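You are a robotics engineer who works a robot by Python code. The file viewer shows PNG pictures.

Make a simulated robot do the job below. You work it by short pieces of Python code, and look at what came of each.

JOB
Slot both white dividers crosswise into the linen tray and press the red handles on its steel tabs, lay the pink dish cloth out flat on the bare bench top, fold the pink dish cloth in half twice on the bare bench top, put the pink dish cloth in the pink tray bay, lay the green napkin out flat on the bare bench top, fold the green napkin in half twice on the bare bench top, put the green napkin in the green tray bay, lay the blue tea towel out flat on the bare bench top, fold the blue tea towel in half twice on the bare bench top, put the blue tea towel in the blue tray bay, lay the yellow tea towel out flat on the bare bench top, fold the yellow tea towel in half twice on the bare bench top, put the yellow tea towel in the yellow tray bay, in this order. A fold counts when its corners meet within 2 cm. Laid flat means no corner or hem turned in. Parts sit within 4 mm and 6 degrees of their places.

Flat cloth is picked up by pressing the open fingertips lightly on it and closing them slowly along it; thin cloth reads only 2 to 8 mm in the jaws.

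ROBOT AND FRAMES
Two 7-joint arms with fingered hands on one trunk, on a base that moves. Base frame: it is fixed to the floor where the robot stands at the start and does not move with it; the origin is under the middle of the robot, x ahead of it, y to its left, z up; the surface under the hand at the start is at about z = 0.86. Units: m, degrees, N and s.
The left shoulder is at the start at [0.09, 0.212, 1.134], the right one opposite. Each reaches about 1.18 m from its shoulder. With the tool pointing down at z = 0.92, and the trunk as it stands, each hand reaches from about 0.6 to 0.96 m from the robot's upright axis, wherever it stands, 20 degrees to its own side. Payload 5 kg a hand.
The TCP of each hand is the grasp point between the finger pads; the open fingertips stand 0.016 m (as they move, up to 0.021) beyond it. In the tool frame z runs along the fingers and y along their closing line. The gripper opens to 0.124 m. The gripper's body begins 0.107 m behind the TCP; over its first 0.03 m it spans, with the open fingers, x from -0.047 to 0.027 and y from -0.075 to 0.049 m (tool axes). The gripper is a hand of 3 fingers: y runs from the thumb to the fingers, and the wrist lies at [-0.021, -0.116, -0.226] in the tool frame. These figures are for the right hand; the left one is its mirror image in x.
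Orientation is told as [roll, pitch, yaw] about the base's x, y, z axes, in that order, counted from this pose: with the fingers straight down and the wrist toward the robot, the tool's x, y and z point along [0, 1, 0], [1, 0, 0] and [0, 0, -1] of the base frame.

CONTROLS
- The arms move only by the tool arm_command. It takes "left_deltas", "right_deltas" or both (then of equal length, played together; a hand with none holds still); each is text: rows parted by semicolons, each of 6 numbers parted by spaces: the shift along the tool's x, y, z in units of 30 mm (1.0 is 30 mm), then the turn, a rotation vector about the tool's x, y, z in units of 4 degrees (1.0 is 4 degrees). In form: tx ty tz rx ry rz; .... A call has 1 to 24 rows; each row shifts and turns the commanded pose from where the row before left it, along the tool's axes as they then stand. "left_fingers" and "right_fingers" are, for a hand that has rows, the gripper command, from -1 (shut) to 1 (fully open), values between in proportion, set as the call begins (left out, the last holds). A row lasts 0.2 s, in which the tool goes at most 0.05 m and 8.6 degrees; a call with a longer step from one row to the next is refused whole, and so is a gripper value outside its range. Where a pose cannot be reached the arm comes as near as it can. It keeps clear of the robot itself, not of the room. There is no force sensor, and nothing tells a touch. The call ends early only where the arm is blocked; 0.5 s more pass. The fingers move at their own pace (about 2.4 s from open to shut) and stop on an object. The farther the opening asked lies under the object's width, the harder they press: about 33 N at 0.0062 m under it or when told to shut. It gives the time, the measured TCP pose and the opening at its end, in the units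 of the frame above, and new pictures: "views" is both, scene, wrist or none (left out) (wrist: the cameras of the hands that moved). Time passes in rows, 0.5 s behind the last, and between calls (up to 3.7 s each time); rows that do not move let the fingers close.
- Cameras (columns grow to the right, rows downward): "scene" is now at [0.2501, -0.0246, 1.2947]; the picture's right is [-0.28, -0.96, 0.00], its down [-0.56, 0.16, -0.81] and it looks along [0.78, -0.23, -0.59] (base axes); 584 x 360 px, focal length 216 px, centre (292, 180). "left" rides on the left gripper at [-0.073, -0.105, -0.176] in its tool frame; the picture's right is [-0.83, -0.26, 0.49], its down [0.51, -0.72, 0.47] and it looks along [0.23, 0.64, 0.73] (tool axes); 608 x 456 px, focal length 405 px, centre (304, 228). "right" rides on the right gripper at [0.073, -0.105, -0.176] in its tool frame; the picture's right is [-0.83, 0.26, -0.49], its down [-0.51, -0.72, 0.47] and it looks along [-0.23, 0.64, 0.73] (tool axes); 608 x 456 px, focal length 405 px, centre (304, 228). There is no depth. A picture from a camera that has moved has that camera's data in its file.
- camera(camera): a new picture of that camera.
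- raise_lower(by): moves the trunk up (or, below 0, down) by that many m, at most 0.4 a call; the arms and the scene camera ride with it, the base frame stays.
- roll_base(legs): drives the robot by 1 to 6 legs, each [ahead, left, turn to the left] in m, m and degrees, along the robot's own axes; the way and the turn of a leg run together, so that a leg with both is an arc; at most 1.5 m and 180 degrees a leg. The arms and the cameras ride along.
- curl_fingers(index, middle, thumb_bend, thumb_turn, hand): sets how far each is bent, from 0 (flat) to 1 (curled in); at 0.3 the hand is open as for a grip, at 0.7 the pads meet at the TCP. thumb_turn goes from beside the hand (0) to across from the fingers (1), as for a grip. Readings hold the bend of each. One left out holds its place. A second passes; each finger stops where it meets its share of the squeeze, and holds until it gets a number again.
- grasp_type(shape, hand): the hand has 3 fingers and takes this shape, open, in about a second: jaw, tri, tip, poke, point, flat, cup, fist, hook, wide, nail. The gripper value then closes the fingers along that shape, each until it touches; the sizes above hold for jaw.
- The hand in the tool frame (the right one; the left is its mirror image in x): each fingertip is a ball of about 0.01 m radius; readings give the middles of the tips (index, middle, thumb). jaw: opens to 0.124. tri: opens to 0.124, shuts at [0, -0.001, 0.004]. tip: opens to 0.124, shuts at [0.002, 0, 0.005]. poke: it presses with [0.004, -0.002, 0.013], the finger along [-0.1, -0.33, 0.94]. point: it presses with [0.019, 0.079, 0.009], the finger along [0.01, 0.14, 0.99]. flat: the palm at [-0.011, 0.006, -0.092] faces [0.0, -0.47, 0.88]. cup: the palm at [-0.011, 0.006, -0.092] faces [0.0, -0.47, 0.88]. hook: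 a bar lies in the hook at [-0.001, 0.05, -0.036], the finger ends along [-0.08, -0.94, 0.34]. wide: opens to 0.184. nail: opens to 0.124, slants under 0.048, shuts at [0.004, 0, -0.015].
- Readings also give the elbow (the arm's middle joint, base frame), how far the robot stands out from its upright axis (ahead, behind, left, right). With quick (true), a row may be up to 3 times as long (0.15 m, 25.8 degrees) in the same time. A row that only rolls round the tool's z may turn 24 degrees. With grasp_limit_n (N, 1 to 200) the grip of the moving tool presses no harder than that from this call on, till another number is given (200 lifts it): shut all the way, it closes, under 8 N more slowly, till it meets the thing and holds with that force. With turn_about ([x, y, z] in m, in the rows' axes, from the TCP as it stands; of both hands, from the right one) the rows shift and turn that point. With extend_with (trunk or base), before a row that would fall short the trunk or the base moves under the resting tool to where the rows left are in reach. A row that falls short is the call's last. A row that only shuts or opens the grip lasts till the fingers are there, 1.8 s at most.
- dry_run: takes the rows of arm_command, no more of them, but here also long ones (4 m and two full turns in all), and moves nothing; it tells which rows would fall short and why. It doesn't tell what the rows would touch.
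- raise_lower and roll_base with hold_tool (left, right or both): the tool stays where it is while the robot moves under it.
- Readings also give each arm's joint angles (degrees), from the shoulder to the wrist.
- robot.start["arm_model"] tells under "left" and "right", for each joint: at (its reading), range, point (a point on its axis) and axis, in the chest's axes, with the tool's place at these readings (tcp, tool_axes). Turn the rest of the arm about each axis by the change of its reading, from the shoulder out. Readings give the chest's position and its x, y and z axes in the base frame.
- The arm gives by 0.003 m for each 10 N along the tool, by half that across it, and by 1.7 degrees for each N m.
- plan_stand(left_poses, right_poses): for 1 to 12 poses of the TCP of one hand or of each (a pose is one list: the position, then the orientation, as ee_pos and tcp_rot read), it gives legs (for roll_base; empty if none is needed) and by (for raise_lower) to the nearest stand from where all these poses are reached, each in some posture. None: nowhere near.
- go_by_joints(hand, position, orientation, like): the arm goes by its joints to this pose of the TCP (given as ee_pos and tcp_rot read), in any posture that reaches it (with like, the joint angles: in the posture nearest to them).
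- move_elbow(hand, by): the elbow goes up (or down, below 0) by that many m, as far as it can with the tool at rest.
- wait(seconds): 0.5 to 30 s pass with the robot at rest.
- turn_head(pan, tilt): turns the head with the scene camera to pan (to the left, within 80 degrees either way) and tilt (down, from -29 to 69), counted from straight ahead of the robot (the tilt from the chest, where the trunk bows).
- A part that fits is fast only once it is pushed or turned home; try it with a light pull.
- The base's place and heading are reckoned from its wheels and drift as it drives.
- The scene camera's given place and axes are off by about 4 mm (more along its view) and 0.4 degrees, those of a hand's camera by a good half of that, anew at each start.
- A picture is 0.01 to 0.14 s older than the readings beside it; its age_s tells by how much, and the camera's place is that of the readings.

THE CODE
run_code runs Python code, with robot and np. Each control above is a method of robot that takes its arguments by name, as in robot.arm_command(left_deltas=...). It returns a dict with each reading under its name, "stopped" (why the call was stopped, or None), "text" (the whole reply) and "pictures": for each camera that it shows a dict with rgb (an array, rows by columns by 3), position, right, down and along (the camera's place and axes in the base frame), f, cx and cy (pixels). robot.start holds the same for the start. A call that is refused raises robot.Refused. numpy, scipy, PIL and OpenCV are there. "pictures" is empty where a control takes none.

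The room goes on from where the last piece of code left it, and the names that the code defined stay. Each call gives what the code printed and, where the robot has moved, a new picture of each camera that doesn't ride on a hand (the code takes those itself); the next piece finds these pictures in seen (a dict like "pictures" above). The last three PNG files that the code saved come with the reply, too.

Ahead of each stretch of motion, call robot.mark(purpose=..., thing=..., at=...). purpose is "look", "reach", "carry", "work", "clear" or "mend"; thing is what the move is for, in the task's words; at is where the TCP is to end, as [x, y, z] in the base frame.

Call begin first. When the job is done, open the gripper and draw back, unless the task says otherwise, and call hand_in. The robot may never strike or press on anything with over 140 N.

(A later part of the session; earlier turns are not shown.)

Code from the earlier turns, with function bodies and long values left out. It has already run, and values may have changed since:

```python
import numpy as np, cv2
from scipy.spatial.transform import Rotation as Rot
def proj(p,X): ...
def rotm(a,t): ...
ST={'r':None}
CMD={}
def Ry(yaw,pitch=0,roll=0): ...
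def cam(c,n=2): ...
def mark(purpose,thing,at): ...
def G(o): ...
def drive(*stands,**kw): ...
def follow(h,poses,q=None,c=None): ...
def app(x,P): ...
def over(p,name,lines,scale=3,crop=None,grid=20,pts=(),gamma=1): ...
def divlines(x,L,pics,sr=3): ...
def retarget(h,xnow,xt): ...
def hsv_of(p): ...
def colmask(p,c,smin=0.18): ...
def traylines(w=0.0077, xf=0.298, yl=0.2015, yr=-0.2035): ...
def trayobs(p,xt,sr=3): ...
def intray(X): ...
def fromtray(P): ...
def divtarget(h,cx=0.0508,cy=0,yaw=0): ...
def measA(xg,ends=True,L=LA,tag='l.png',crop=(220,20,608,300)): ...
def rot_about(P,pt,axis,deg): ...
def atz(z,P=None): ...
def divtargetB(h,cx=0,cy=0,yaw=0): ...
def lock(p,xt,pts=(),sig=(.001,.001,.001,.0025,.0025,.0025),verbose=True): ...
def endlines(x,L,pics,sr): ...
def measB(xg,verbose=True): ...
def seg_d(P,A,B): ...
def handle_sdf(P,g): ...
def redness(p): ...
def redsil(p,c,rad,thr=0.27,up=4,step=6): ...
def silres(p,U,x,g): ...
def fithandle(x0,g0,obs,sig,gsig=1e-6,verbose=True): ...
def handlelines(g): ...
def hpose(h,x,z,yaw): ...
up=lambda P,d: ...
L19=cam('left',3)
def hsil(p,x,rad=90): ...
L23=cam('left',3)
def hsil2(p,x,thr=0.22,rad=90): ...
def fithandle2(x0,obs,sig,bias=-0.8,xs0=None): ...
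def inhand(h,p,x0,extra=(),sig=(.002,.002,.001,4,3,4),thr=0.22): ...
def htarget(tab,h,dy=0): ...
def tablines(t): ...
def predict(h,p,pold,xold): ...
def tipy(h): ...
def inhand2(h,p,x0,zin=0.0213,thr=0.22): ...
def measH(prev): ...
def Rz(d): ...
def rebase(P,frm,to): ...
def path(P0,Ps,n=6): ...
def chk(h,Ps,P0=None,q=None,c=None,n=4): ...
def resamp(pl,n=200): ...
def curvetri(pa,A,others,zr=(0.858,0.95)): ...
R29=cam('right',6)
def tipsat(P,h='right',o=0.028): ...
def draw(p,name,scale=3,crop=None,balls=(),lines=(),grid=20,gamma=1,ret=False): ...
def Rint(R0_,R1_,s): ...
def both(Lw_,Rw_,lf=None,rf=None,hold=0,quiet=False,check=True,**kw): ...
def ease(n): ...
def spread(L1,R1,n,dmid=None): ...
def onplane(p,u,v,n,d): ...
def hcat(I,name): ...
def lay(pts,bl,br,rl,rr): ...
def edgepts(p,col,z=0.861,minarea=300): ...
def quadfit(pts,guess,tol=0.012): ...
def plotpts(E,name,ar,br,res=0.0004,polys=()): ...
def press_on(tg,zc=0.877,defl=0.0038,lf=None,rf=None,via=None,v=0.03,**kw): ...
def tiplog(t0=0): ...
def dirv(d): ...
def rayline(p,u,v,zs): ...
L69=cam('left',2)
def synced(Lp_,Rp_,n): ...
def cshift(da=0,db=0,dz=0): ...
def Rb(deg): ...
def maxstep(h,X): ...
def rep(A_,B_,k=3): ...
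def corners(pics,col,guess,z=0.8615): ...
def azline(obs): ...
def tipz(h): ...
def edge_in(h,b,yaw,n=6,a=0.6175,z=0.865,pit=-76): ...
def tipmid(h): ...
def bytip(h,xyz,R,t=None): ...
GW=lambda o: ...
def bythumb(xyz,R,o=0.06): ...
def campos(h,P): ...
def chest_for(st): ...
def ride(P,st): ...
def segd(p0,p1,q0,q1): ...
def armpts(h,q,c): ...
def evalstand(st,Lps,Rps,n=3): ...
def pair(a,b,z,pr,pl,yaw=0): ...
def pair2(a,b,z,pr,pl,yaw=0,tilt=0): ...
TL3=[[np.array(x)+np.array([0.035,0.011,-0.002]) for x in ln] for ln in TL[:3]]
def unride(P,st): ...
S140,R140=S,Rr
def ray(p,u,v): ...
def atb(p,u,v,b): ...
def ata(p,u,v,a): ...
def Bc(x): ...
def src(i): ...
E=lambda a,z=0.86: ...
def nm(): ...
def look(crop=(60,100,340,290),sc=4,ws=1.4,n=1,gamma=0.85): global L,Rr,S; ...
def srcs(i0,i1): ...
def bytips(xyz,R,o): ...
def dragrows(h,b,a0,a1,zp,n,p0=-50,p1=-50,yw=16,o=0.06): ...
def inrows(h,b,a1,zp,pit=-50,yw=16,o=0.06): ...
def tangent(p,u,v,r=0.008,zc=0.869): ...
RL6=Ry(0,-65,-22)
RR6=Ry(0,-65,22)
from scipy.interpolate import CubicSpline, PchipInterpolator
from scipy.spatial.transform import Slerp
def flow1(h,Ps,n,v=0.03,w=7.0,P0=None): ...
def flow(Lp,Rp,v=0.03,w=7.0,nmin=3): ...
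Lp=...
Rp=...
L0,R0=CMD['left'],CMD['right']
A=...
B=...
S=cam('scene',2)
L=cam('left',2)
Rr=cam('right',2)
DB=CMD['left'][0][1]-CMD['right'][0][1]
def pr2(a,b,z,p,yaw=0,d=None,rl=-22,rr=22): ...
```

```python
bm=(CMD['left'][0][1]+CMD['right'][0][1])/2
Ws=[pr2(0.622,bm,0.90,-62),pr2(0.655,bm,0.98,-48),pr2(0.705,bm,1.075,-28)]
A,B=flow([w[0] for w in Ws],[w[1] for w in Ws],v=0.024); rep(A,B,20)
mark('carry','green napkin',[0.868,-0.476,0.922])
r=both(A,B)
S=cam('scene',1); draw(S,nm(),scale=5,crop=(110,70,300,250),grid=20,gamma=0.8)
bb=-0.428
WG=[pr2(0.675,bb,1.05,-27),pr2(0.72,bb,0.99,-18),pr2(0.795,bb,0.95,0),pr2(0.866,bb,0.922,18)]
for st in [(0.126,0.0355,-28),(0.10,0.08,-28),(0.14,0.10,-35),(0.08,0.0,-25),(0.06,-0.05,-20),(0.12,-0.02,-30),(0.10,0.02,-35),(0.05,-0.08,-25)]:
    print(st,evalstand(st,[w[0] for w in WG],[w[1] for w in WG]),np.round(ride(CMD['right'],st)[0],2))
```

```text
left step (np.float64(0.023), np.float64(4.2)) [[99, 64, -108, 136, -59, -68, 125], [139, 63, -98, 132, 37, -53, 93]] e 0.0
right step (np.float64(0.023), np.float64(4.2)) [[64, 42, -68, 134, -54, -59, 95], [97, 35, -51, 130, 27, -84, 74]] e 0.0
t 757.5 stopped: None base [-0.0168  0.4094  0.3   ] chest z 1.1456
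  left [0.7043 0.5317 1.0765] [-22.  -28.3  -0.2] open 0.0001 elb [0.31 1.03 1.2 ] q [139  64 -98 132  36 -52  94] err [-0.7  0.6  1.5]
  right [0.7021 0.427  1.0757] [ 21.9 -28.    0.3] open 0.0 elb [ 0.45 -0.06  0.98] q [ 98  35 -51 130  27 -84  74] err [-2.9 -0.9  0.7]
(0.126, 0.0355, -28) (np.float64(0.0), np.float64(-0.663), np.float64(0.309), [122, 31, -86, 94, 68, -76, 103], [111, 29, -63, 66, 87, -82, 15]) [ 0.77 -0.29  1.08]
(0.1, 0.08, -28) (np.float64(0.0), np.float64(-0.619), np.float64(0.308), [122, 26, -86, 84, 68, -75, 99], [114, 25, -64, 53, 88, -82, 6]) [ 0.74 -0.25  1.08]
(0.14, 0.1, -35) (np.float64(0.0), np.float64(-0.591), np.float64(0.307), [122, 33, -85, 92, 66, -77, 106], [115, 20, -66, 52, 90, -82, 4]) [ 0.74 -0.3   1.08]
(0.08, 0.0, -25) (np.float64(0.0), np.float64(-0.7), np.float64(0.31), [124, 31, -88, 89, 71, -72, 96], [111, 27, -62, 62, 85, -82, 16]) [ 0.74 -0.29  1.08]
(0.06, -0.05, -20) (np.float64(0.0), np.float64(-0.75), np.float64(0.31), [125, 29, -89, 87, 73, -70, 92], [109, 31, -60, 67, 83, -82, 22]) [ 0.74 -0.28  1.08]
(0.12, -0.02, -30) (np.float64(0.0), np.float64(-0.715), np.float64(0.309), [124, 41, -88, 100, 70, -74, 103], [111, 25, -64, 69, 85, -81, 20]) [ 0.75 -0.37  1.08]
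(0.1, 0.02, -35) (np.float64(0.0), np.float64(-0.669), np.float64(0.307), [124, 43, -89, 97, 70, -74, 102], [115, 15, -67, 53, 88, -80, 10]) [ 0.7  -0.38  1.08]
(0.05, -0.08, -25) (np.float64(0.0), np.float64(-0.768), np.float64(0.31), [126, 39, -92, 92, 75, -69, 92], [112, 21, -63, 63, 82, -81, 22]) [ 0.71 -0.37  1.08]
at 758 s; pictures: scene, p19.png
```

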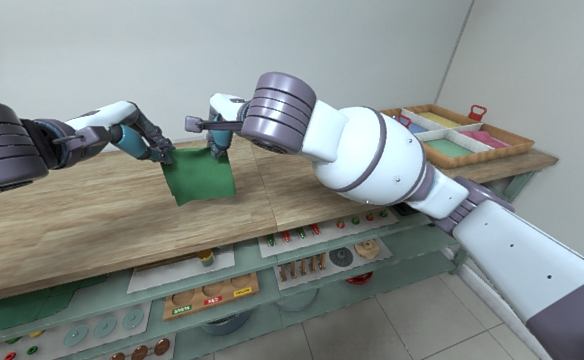

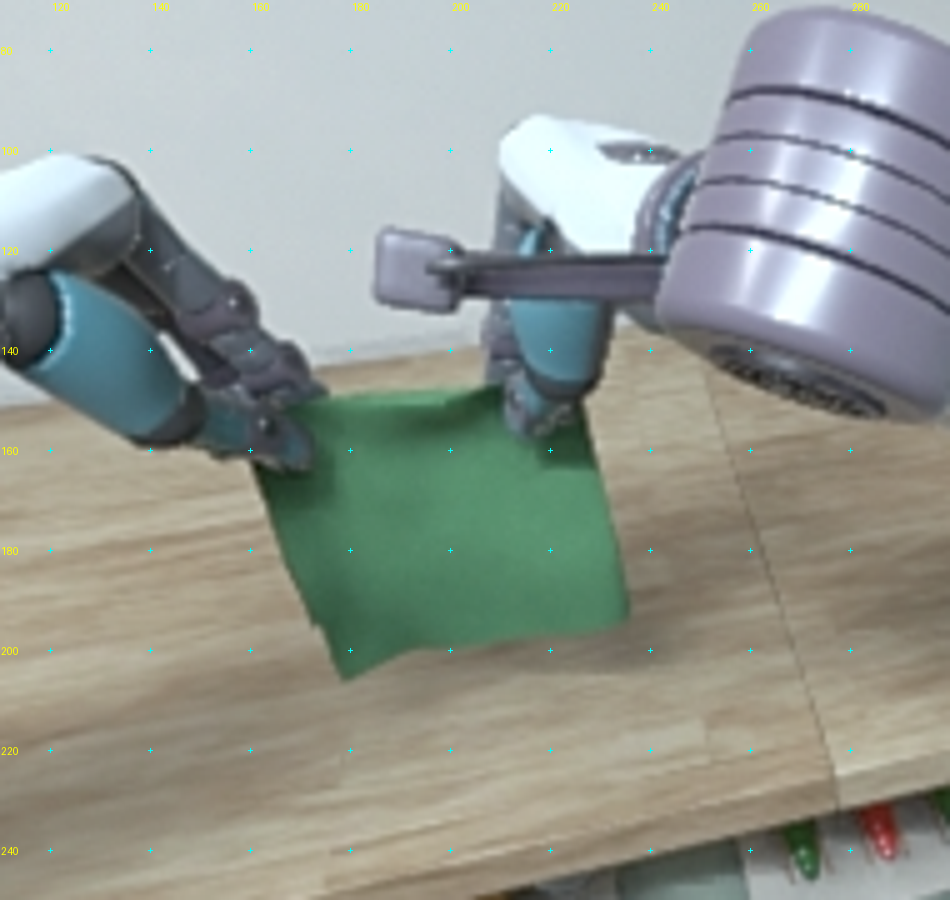

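```python
drive((0.126,0.06,-28))
S=cam('scene',3); L=cam('left',2); Rr=cam('right',2)
draw(S,nm(),scale=4.5,crop=(140,90,440,260),grid=20,lines=TL3)
hcat([draw(L,None,scale=1.5,grid=40,lines=TL3,ret=True),draw(Rr,None,scale=1.5,grid=40,lines=TL3,ret=True)],nm())
```

```text
t 762.8 stopped: None base [  0.1279   0.0655 -27.4   ] chest z 1.146
  left [ 0.8208 -0.1618  1.0764] [-22.1 -28.3 -27.6] open 0.0001 elb [0.71 0.47 1.2 ] q [139  64 -98 132  36 -52  94] err [0. 0. 0.]
  right [ 0.7698 -0.251   1.0763] [ 21.8 -28.1 -27.4] open 0.0 elb [ 0.32 -0.56  0.97] q [ 98  35 -51 130  27 -84  74] err [0. 0. 0.]
at 765 s; pictures: scene, p20.png, p21.png
```

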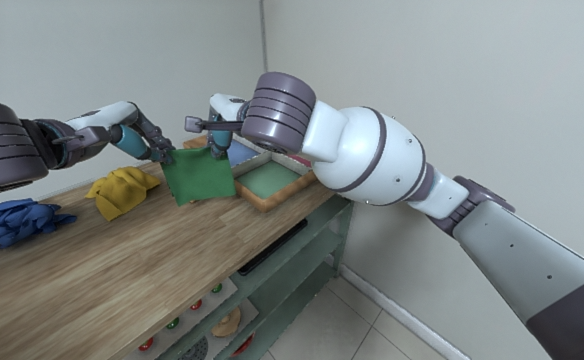

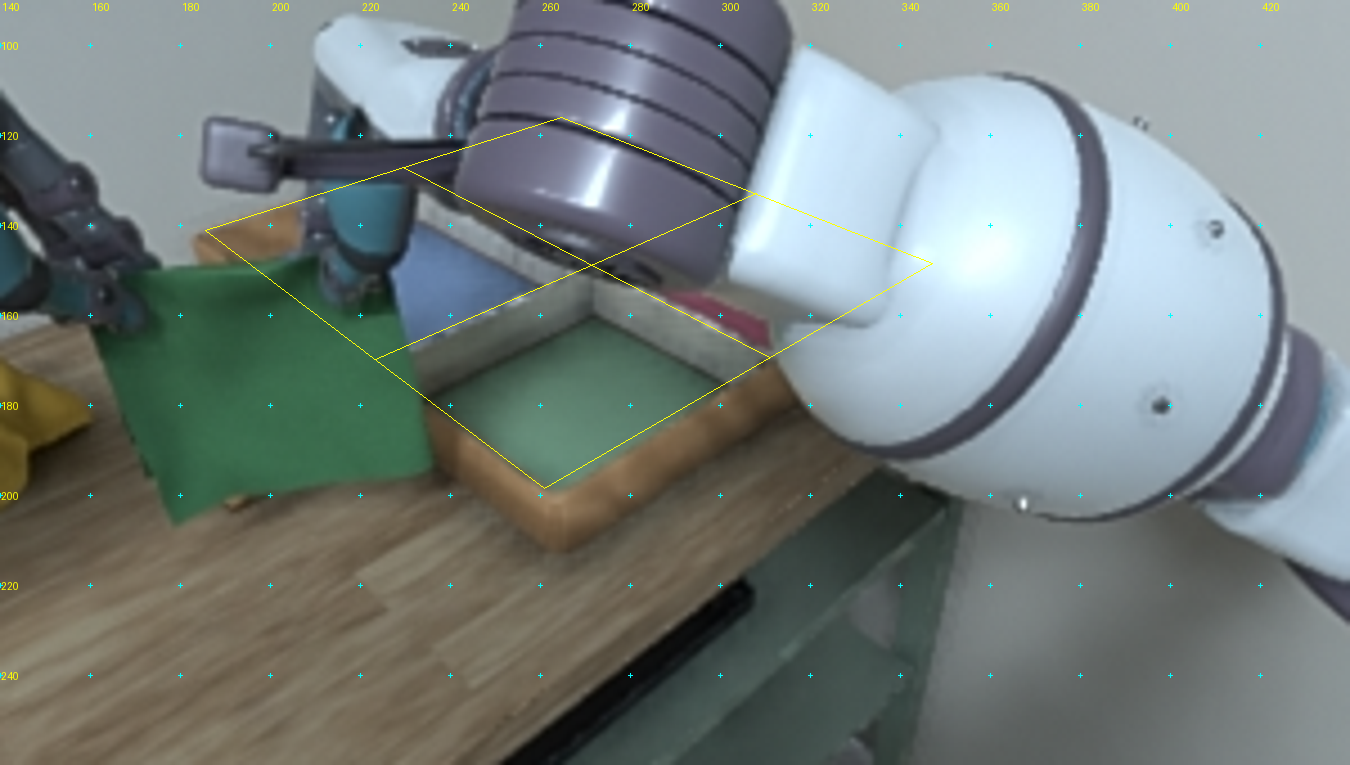

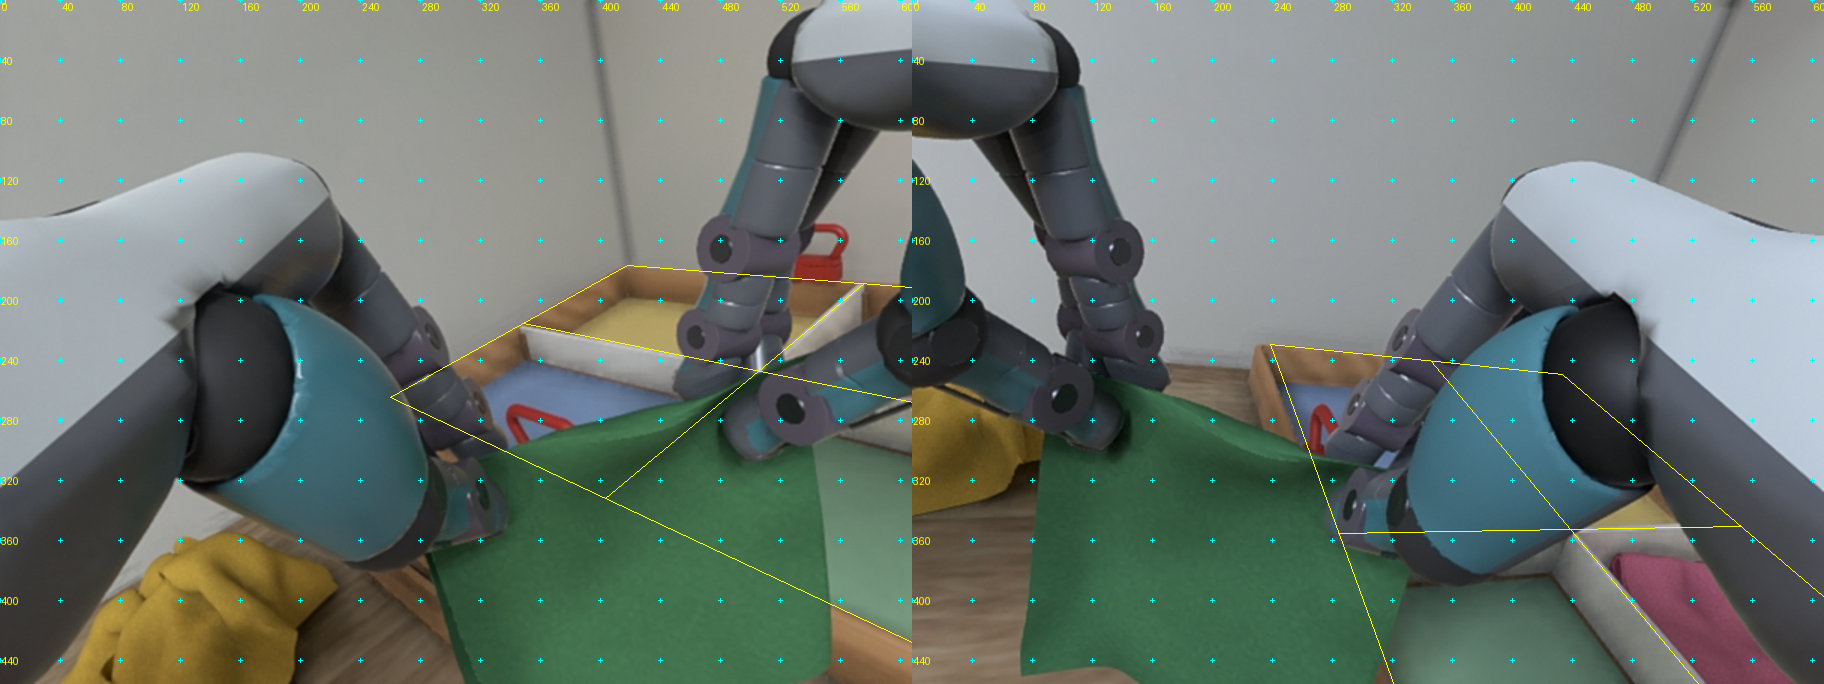

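```python
bb=-0.424
Ws=[pr2(0.735,-0.32,1.078,-28,-15),pr2(0.678,-0.41,1.065,-27,-2),pr2(0.672,bb,1.025,-25)]
A,B=synced([w[0] for w in Ws],[w[1] for w in Ws],12)
C0=dict(CMD); CMD['left'],CMD['right']=A[-1],B[-1]
Ws=[pr2(0.725,bb,0.987,-15),pr2(0.797,bb,0.950,3),pr2(0.862,bb,0.919,19)]
A2,B2=synced([w[0] for w in Ws],[w[1] for w in Ws],13)
CMD.update(C0)
A,B=A+A2,B+B2; rep(A,B,6)
print(min(np.linalg.norm(campos('left',x)-campos('right',y)) for x,y in zip(A,B)),[round(float(np.linalg.norm(x[0]-y[0])),4) for x,y in zip(A,B)][::3])
print(min(x[2][1] for x in follow('right',B)), min(x[2][2] for x in follow('right',B)))
mark('carry','green napkin',B[-1][0])
r=both(A,B)
S=cam('scene',2); L=cam('left',2); Rr=cam('right',2)
draw(S,nm(),scale=8,crop=(205,110,345,220),grid=0,gamma=0.8)
hcat([draw(L,None,scale=1.5,grid=40,lines=TL3,ret=True),draw(Rr,None,scale=1.5,grid=40,lines=TL3,ret=True)],nm())
```

```text
left step (np.float64(0.036), np.float64(4.7)) [[139, 61, -98, 133, 35, -56, 97], [139, 31, -95, 130, 35, -93, 119], [134, 16, -96, 121, 37, -106, 130], [127, 25, -92, 110, 48, -87, 121], [122, 27, -86, 90, 69, -76, 102], [122, 27, -86, 90, 69, -76, 102]] e 0.0002
right step (np.float64(0.033), np.float64(4.7)) [[97, 37, -50, 130, 29, -81, 73], [92, 61, -41, 123, 65, -50, 44], [87, 66, -42, 113, 92, -44, 12], [100, 49, -52, 94, 87, -66, 16], [111, 30, -61, 63, 87, -84, 12], [111, 30, -61, 63, 87, -84, 12]] e 0.0002
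0.09955142006582607 [0.1028, 0.1032, 0.1031, 0.1033, 0.1032, 0.1032, 0.1032, 0.1032, 0.1032]
-0.6335222882152097 0.9773316223547542
t 771.7 stopped: None base [  0.1279   0.065  -27.4   ] chest z 1.1461
  left [ 0.8617 -0.3716  0.9204] [-21.7  18.9   0. ] open 0.0001 elb [0.78 0.17 1.12] q [122  28 -86  90  68 -76 102] err [-0.3  0.7  1.4]
  right [ 0.862  -0.4763  0.9202] [22.  18.9  0.1] open 0.0 elb [ 0.39 -0.54  1.05] q [110  29 -60  62  86 -84  12] err [-0.  -0.7  1.2]
at 772 s; pictures: scene, p22.png, p23.png
```

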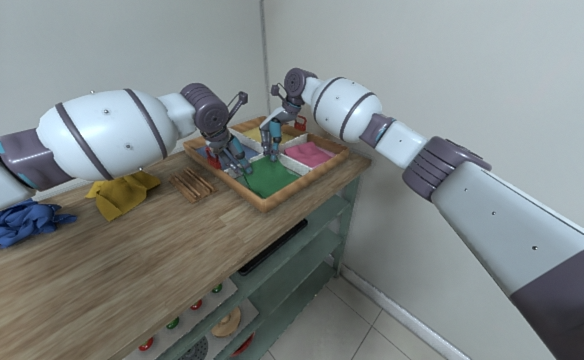

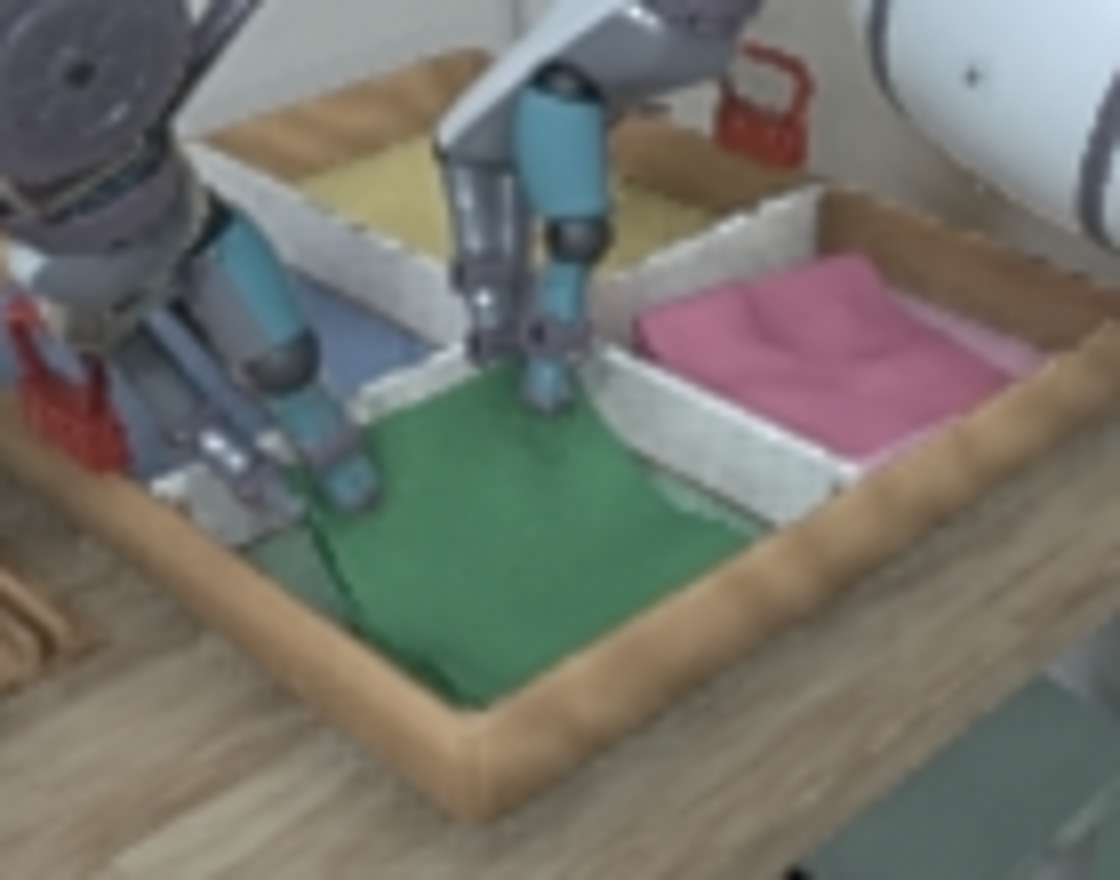

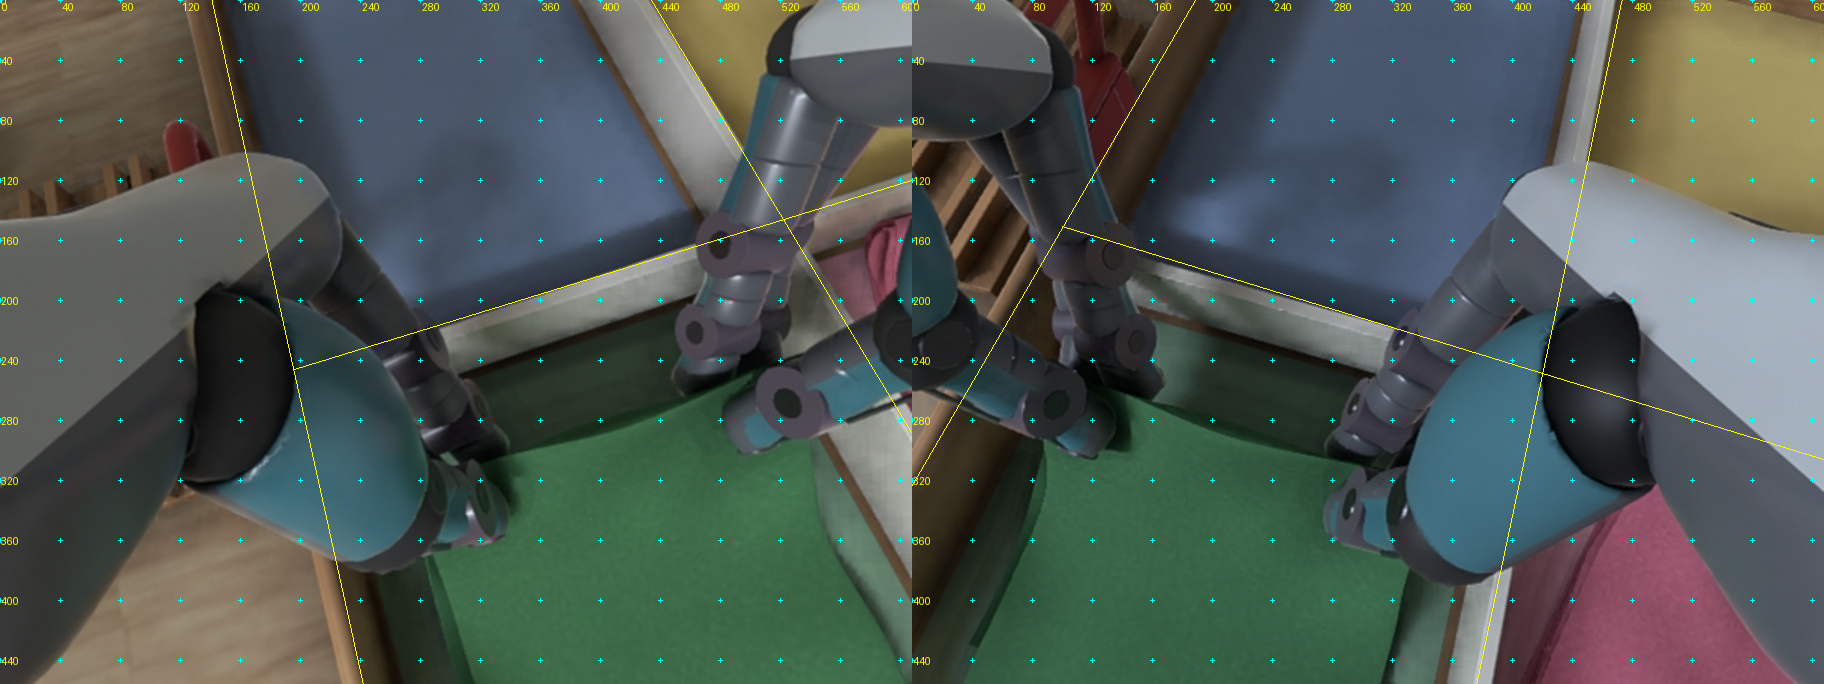

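```python
L0,R0=CMD['left'],CMD['right']
seq=[(0,0.002,18),(0,0.006,16),(0.001,0.012,14),(0.002,0.020,12),(0.005,0.032,11),(0.008,0.048,10),(0.008,0.066,9),(0.004,0.084,8),(0.0,0.095,7)]
A=[(L0[0]+[da,0.0,dz],Ry(0,p,-22)) for da,dz,p in seq]; B=[(R0[0]+[da,0,dz],Ry(0,p,22)) for da,dz,p in seq]
mark('clear','green napkin',B[-1][0])
r=both(A,B,lf=GW(0.042),rf=G(0.042))
S=cam('scene',4); L=cam('left',3); Rr=cam('right',3)
draw(S,nm(),scale=8,crop=(205,110,345,220),grid=0,gamma=0.8,lines=TL3)
hcat([draw(L,None,scale=1.5,grid=40,gamma=0.7,ret=True),draw(Rr,None,scale=1.5,grid=40,gamma=0.7,ret=True)],nm())
```

```text
t 774.8 stopped: None base [  0.128    0.0651 -27.4   ] chest z 1.145
  left [ 0.8599 -0.3717  1.0137] [-21.8   7.   -0.4] open 0.0412 elb [0.78 0.17 1.18] q [129  27 -86  95  63 -81 105] err [-2.1  0.7 -0.3]
  right [ 0.8628 -0.4764  1.0135] [21.9  6.9  0.1] open 0.0428 elb [ 0.36 -0.57  1.07] q [112  34 -56  71  87 -80  14] err [ 0.8 -0.8 -0.5]
at 775 s; pictures: scene, p24.png, p25.png
```

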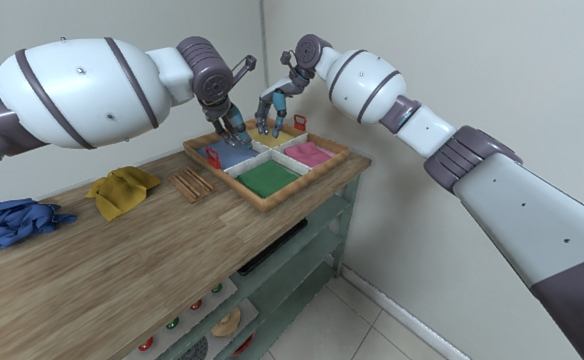

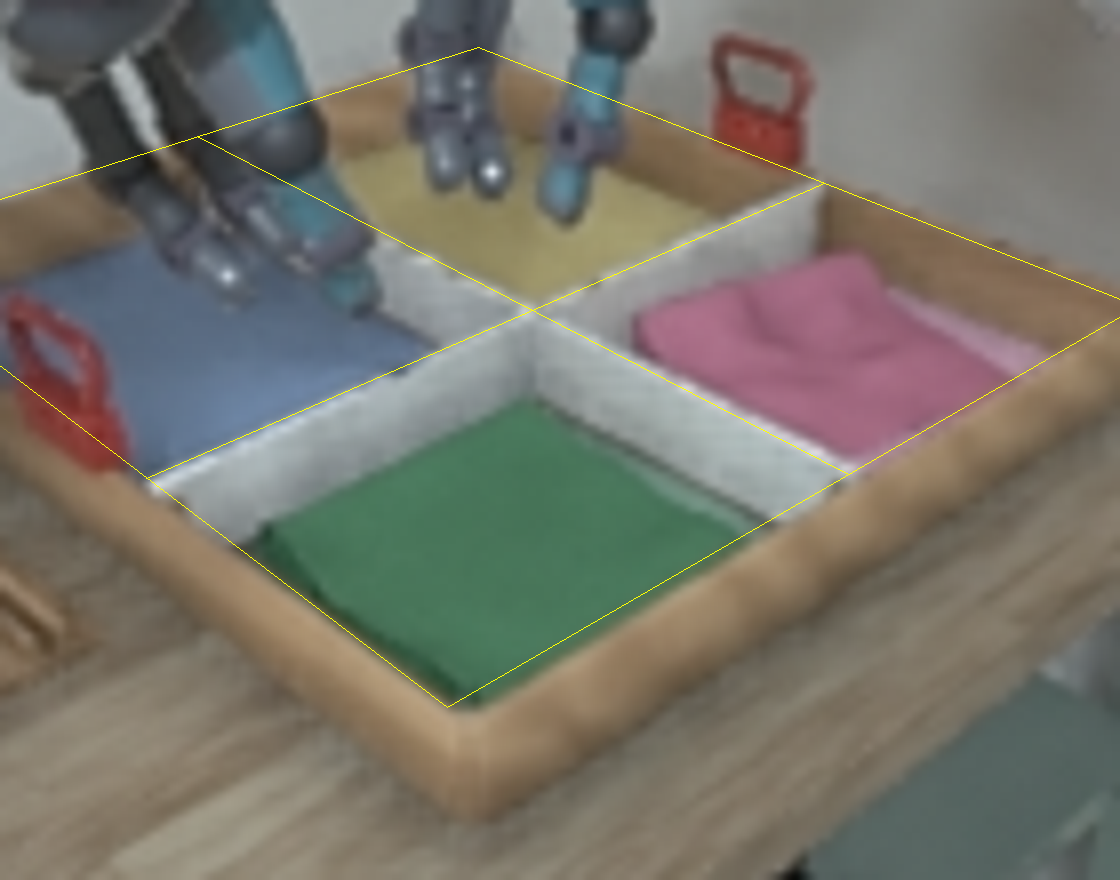

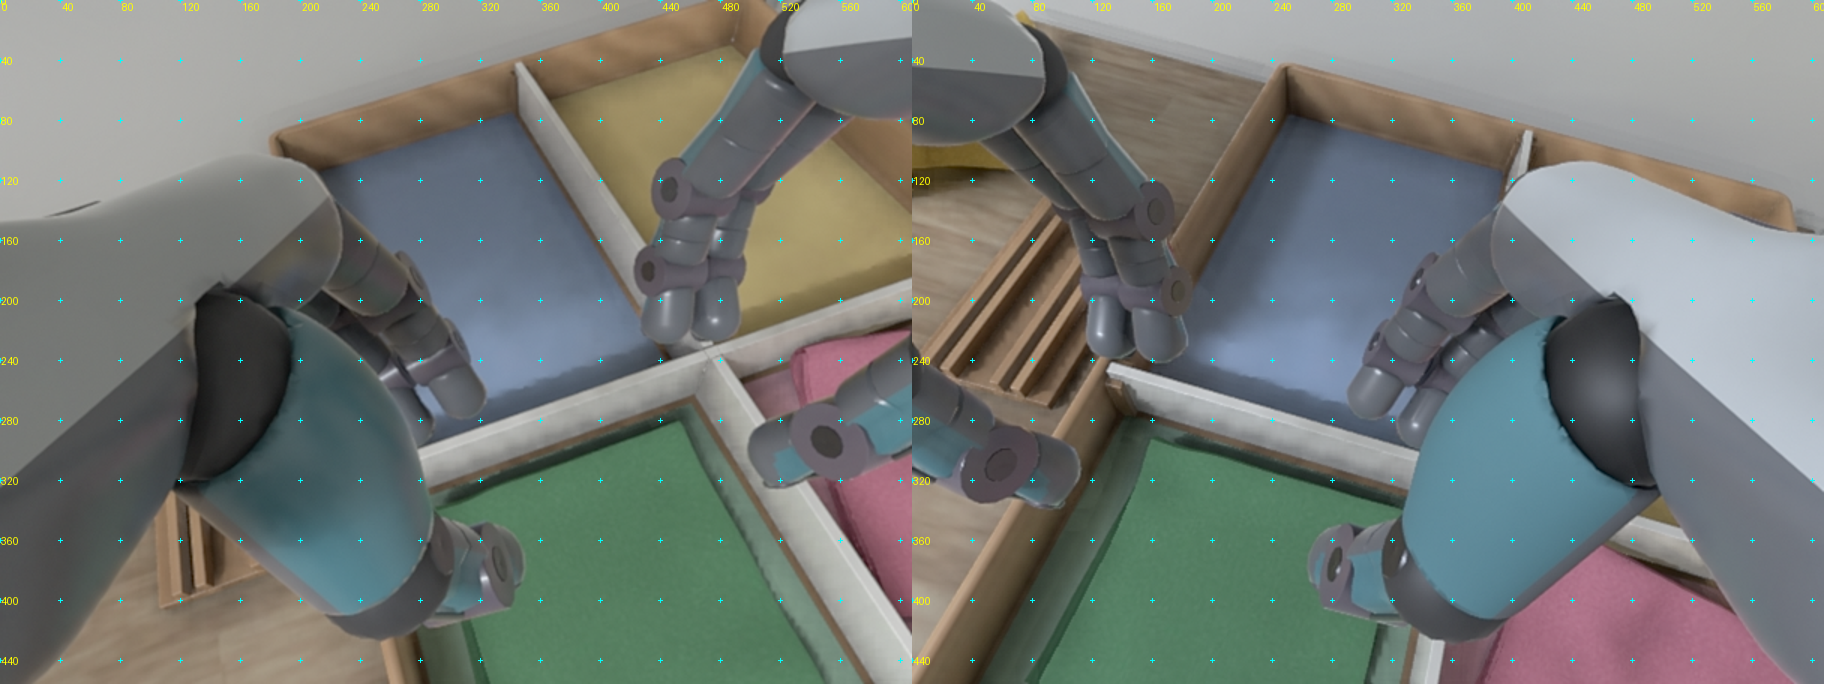

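```python
GREENFIN=(S,L,Rr)
cands=[]
for k,v in list(globals().items()):
    if isinstance(v,dict) and 'rgb' in v and 'position' in v:
        try:
            X=np.array([1.13,0.16,0.88]); d=(X-v['position'])@v['along']
            if d<0.05: continue
            u_,v_=np.array(proj(v,X)).ravel()[:2]; H_,W_=v['rgb'].shape[:2]
            if 30<u_<W_-30 and 20<v_<H_-20:
                im=np.asarray(v['rgb'],float); rr=int(0.12*v['f']/d); sub=im[max(0,int(v_)-rr):int(v_)+rr,max(0,int(u_)-rr):int(u_)+rr]
                m=(sub[...,2]>sub[...,0]*1.5)&(sub[...,2]>sub[...,1]*1.25)
                cands.append((int(m.sum()),k,round(v['f']/d),np.round(v['position'],2).tolist(),(int(u_),int(v_))))
        except Exception as e: pass
for c in sorted(cands,reverse=True)[:12]: print(c)
draw(R140,nm(),scale=6,crop=(100,95,280,300),grid=20,gamma=0.55)
```

```text
(30751, 'L21', 1196, [0.88, 0.29, 1.12], (415, 91))
(26765, 'L23', 1115, [0.88, 0.28, 1.16], (426, 123))
(25978, 'L19', 1146, [0.87, 0.26, 1.13], (375, 122))
(25970, 'L20', 1146, [0.87, 0.26, 1.13], (375, 122))
(25639, 'L22', 1381, [0.88, 0.28, 1.06], (389, 33))
(17797, 'L18', 1092, [0.85, 0.2, 1.13], (316, 164))
(15600, 'L69', 925, [0.94, 0.58, 1.11], (99, 77))
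(15587, 'L68', 925, [0.94, 0.58, 1.11], (99, 77))
(14518, 'R140', 876, [0.83, 0.01, 1.22], (208, 179))
(8927, 'R29', 732, [0.58, 0.17, 1.13], (384, 64))
(7727, 'R20', 752, [0.61, -0.15, 1.06], (466, 54))
(7721, 'R21', 751, [0.61, -0.14, 1.06], (466, 55))
at 775 s; pictures: p26.png
```

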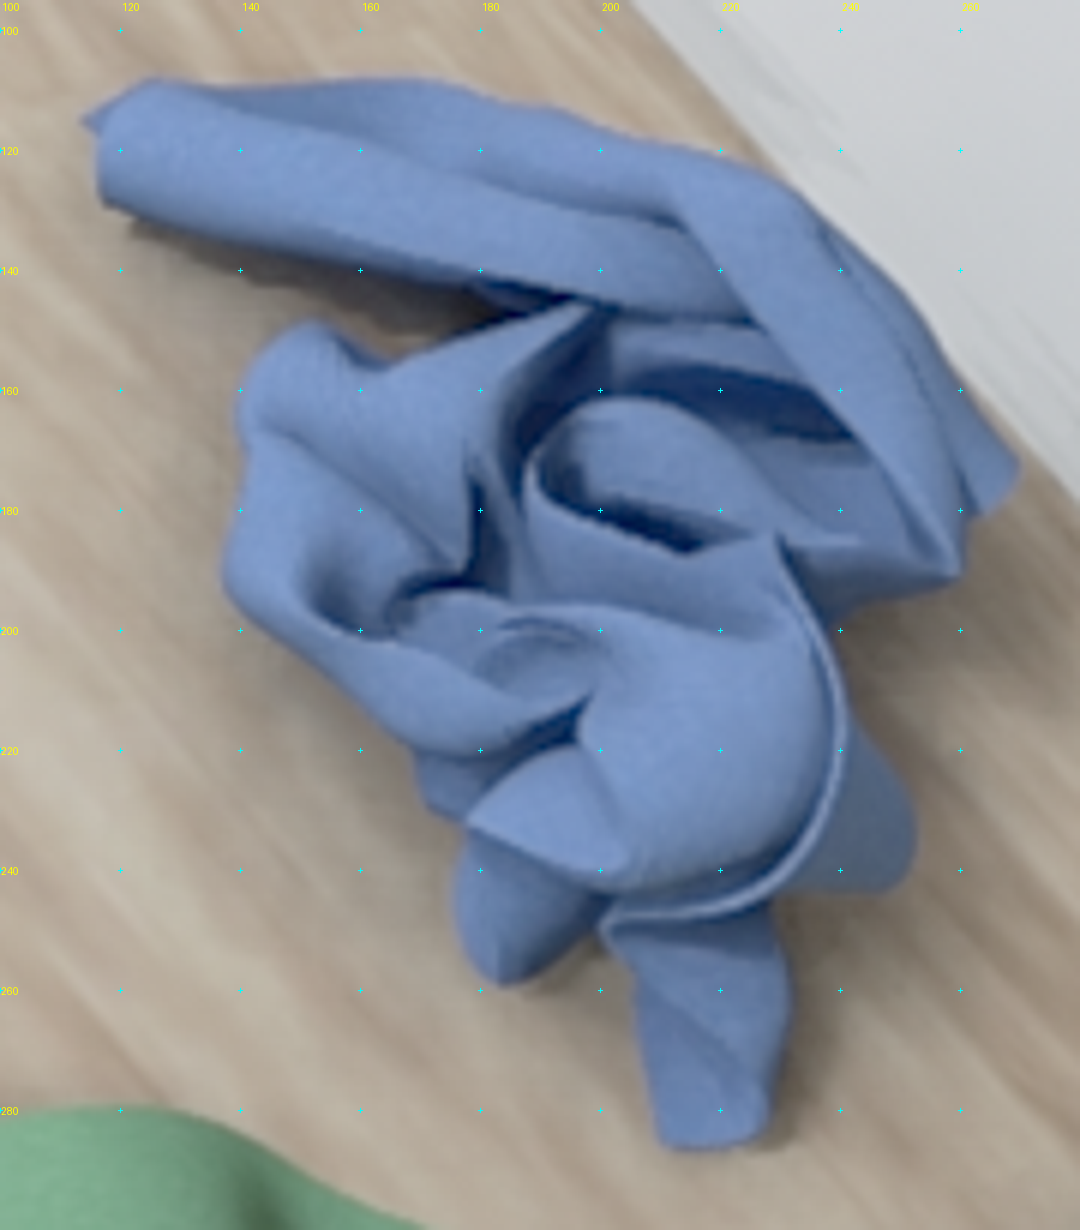

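```python
hcat([draw(L23,None,scale=3.4,crop=(300,10,560,250),grid=20,gamma=0.5,ret=True),draw(L19,None,scale=3.4,crop=(250,10,510,250),grid=20,gamma=0.5,ret=True)],nm())
hcat([draw(L69,None,scale=4.5,crop=(10,0,210,170),grid=20,gamma=0.5,ret=True),draw(R29,None,scale=5,crop=(290,0,470,130),grid=20,gamma=0.5,ret=True)],nm())
```

```text
at 775 s; pictures: p27.png, p28.png
```

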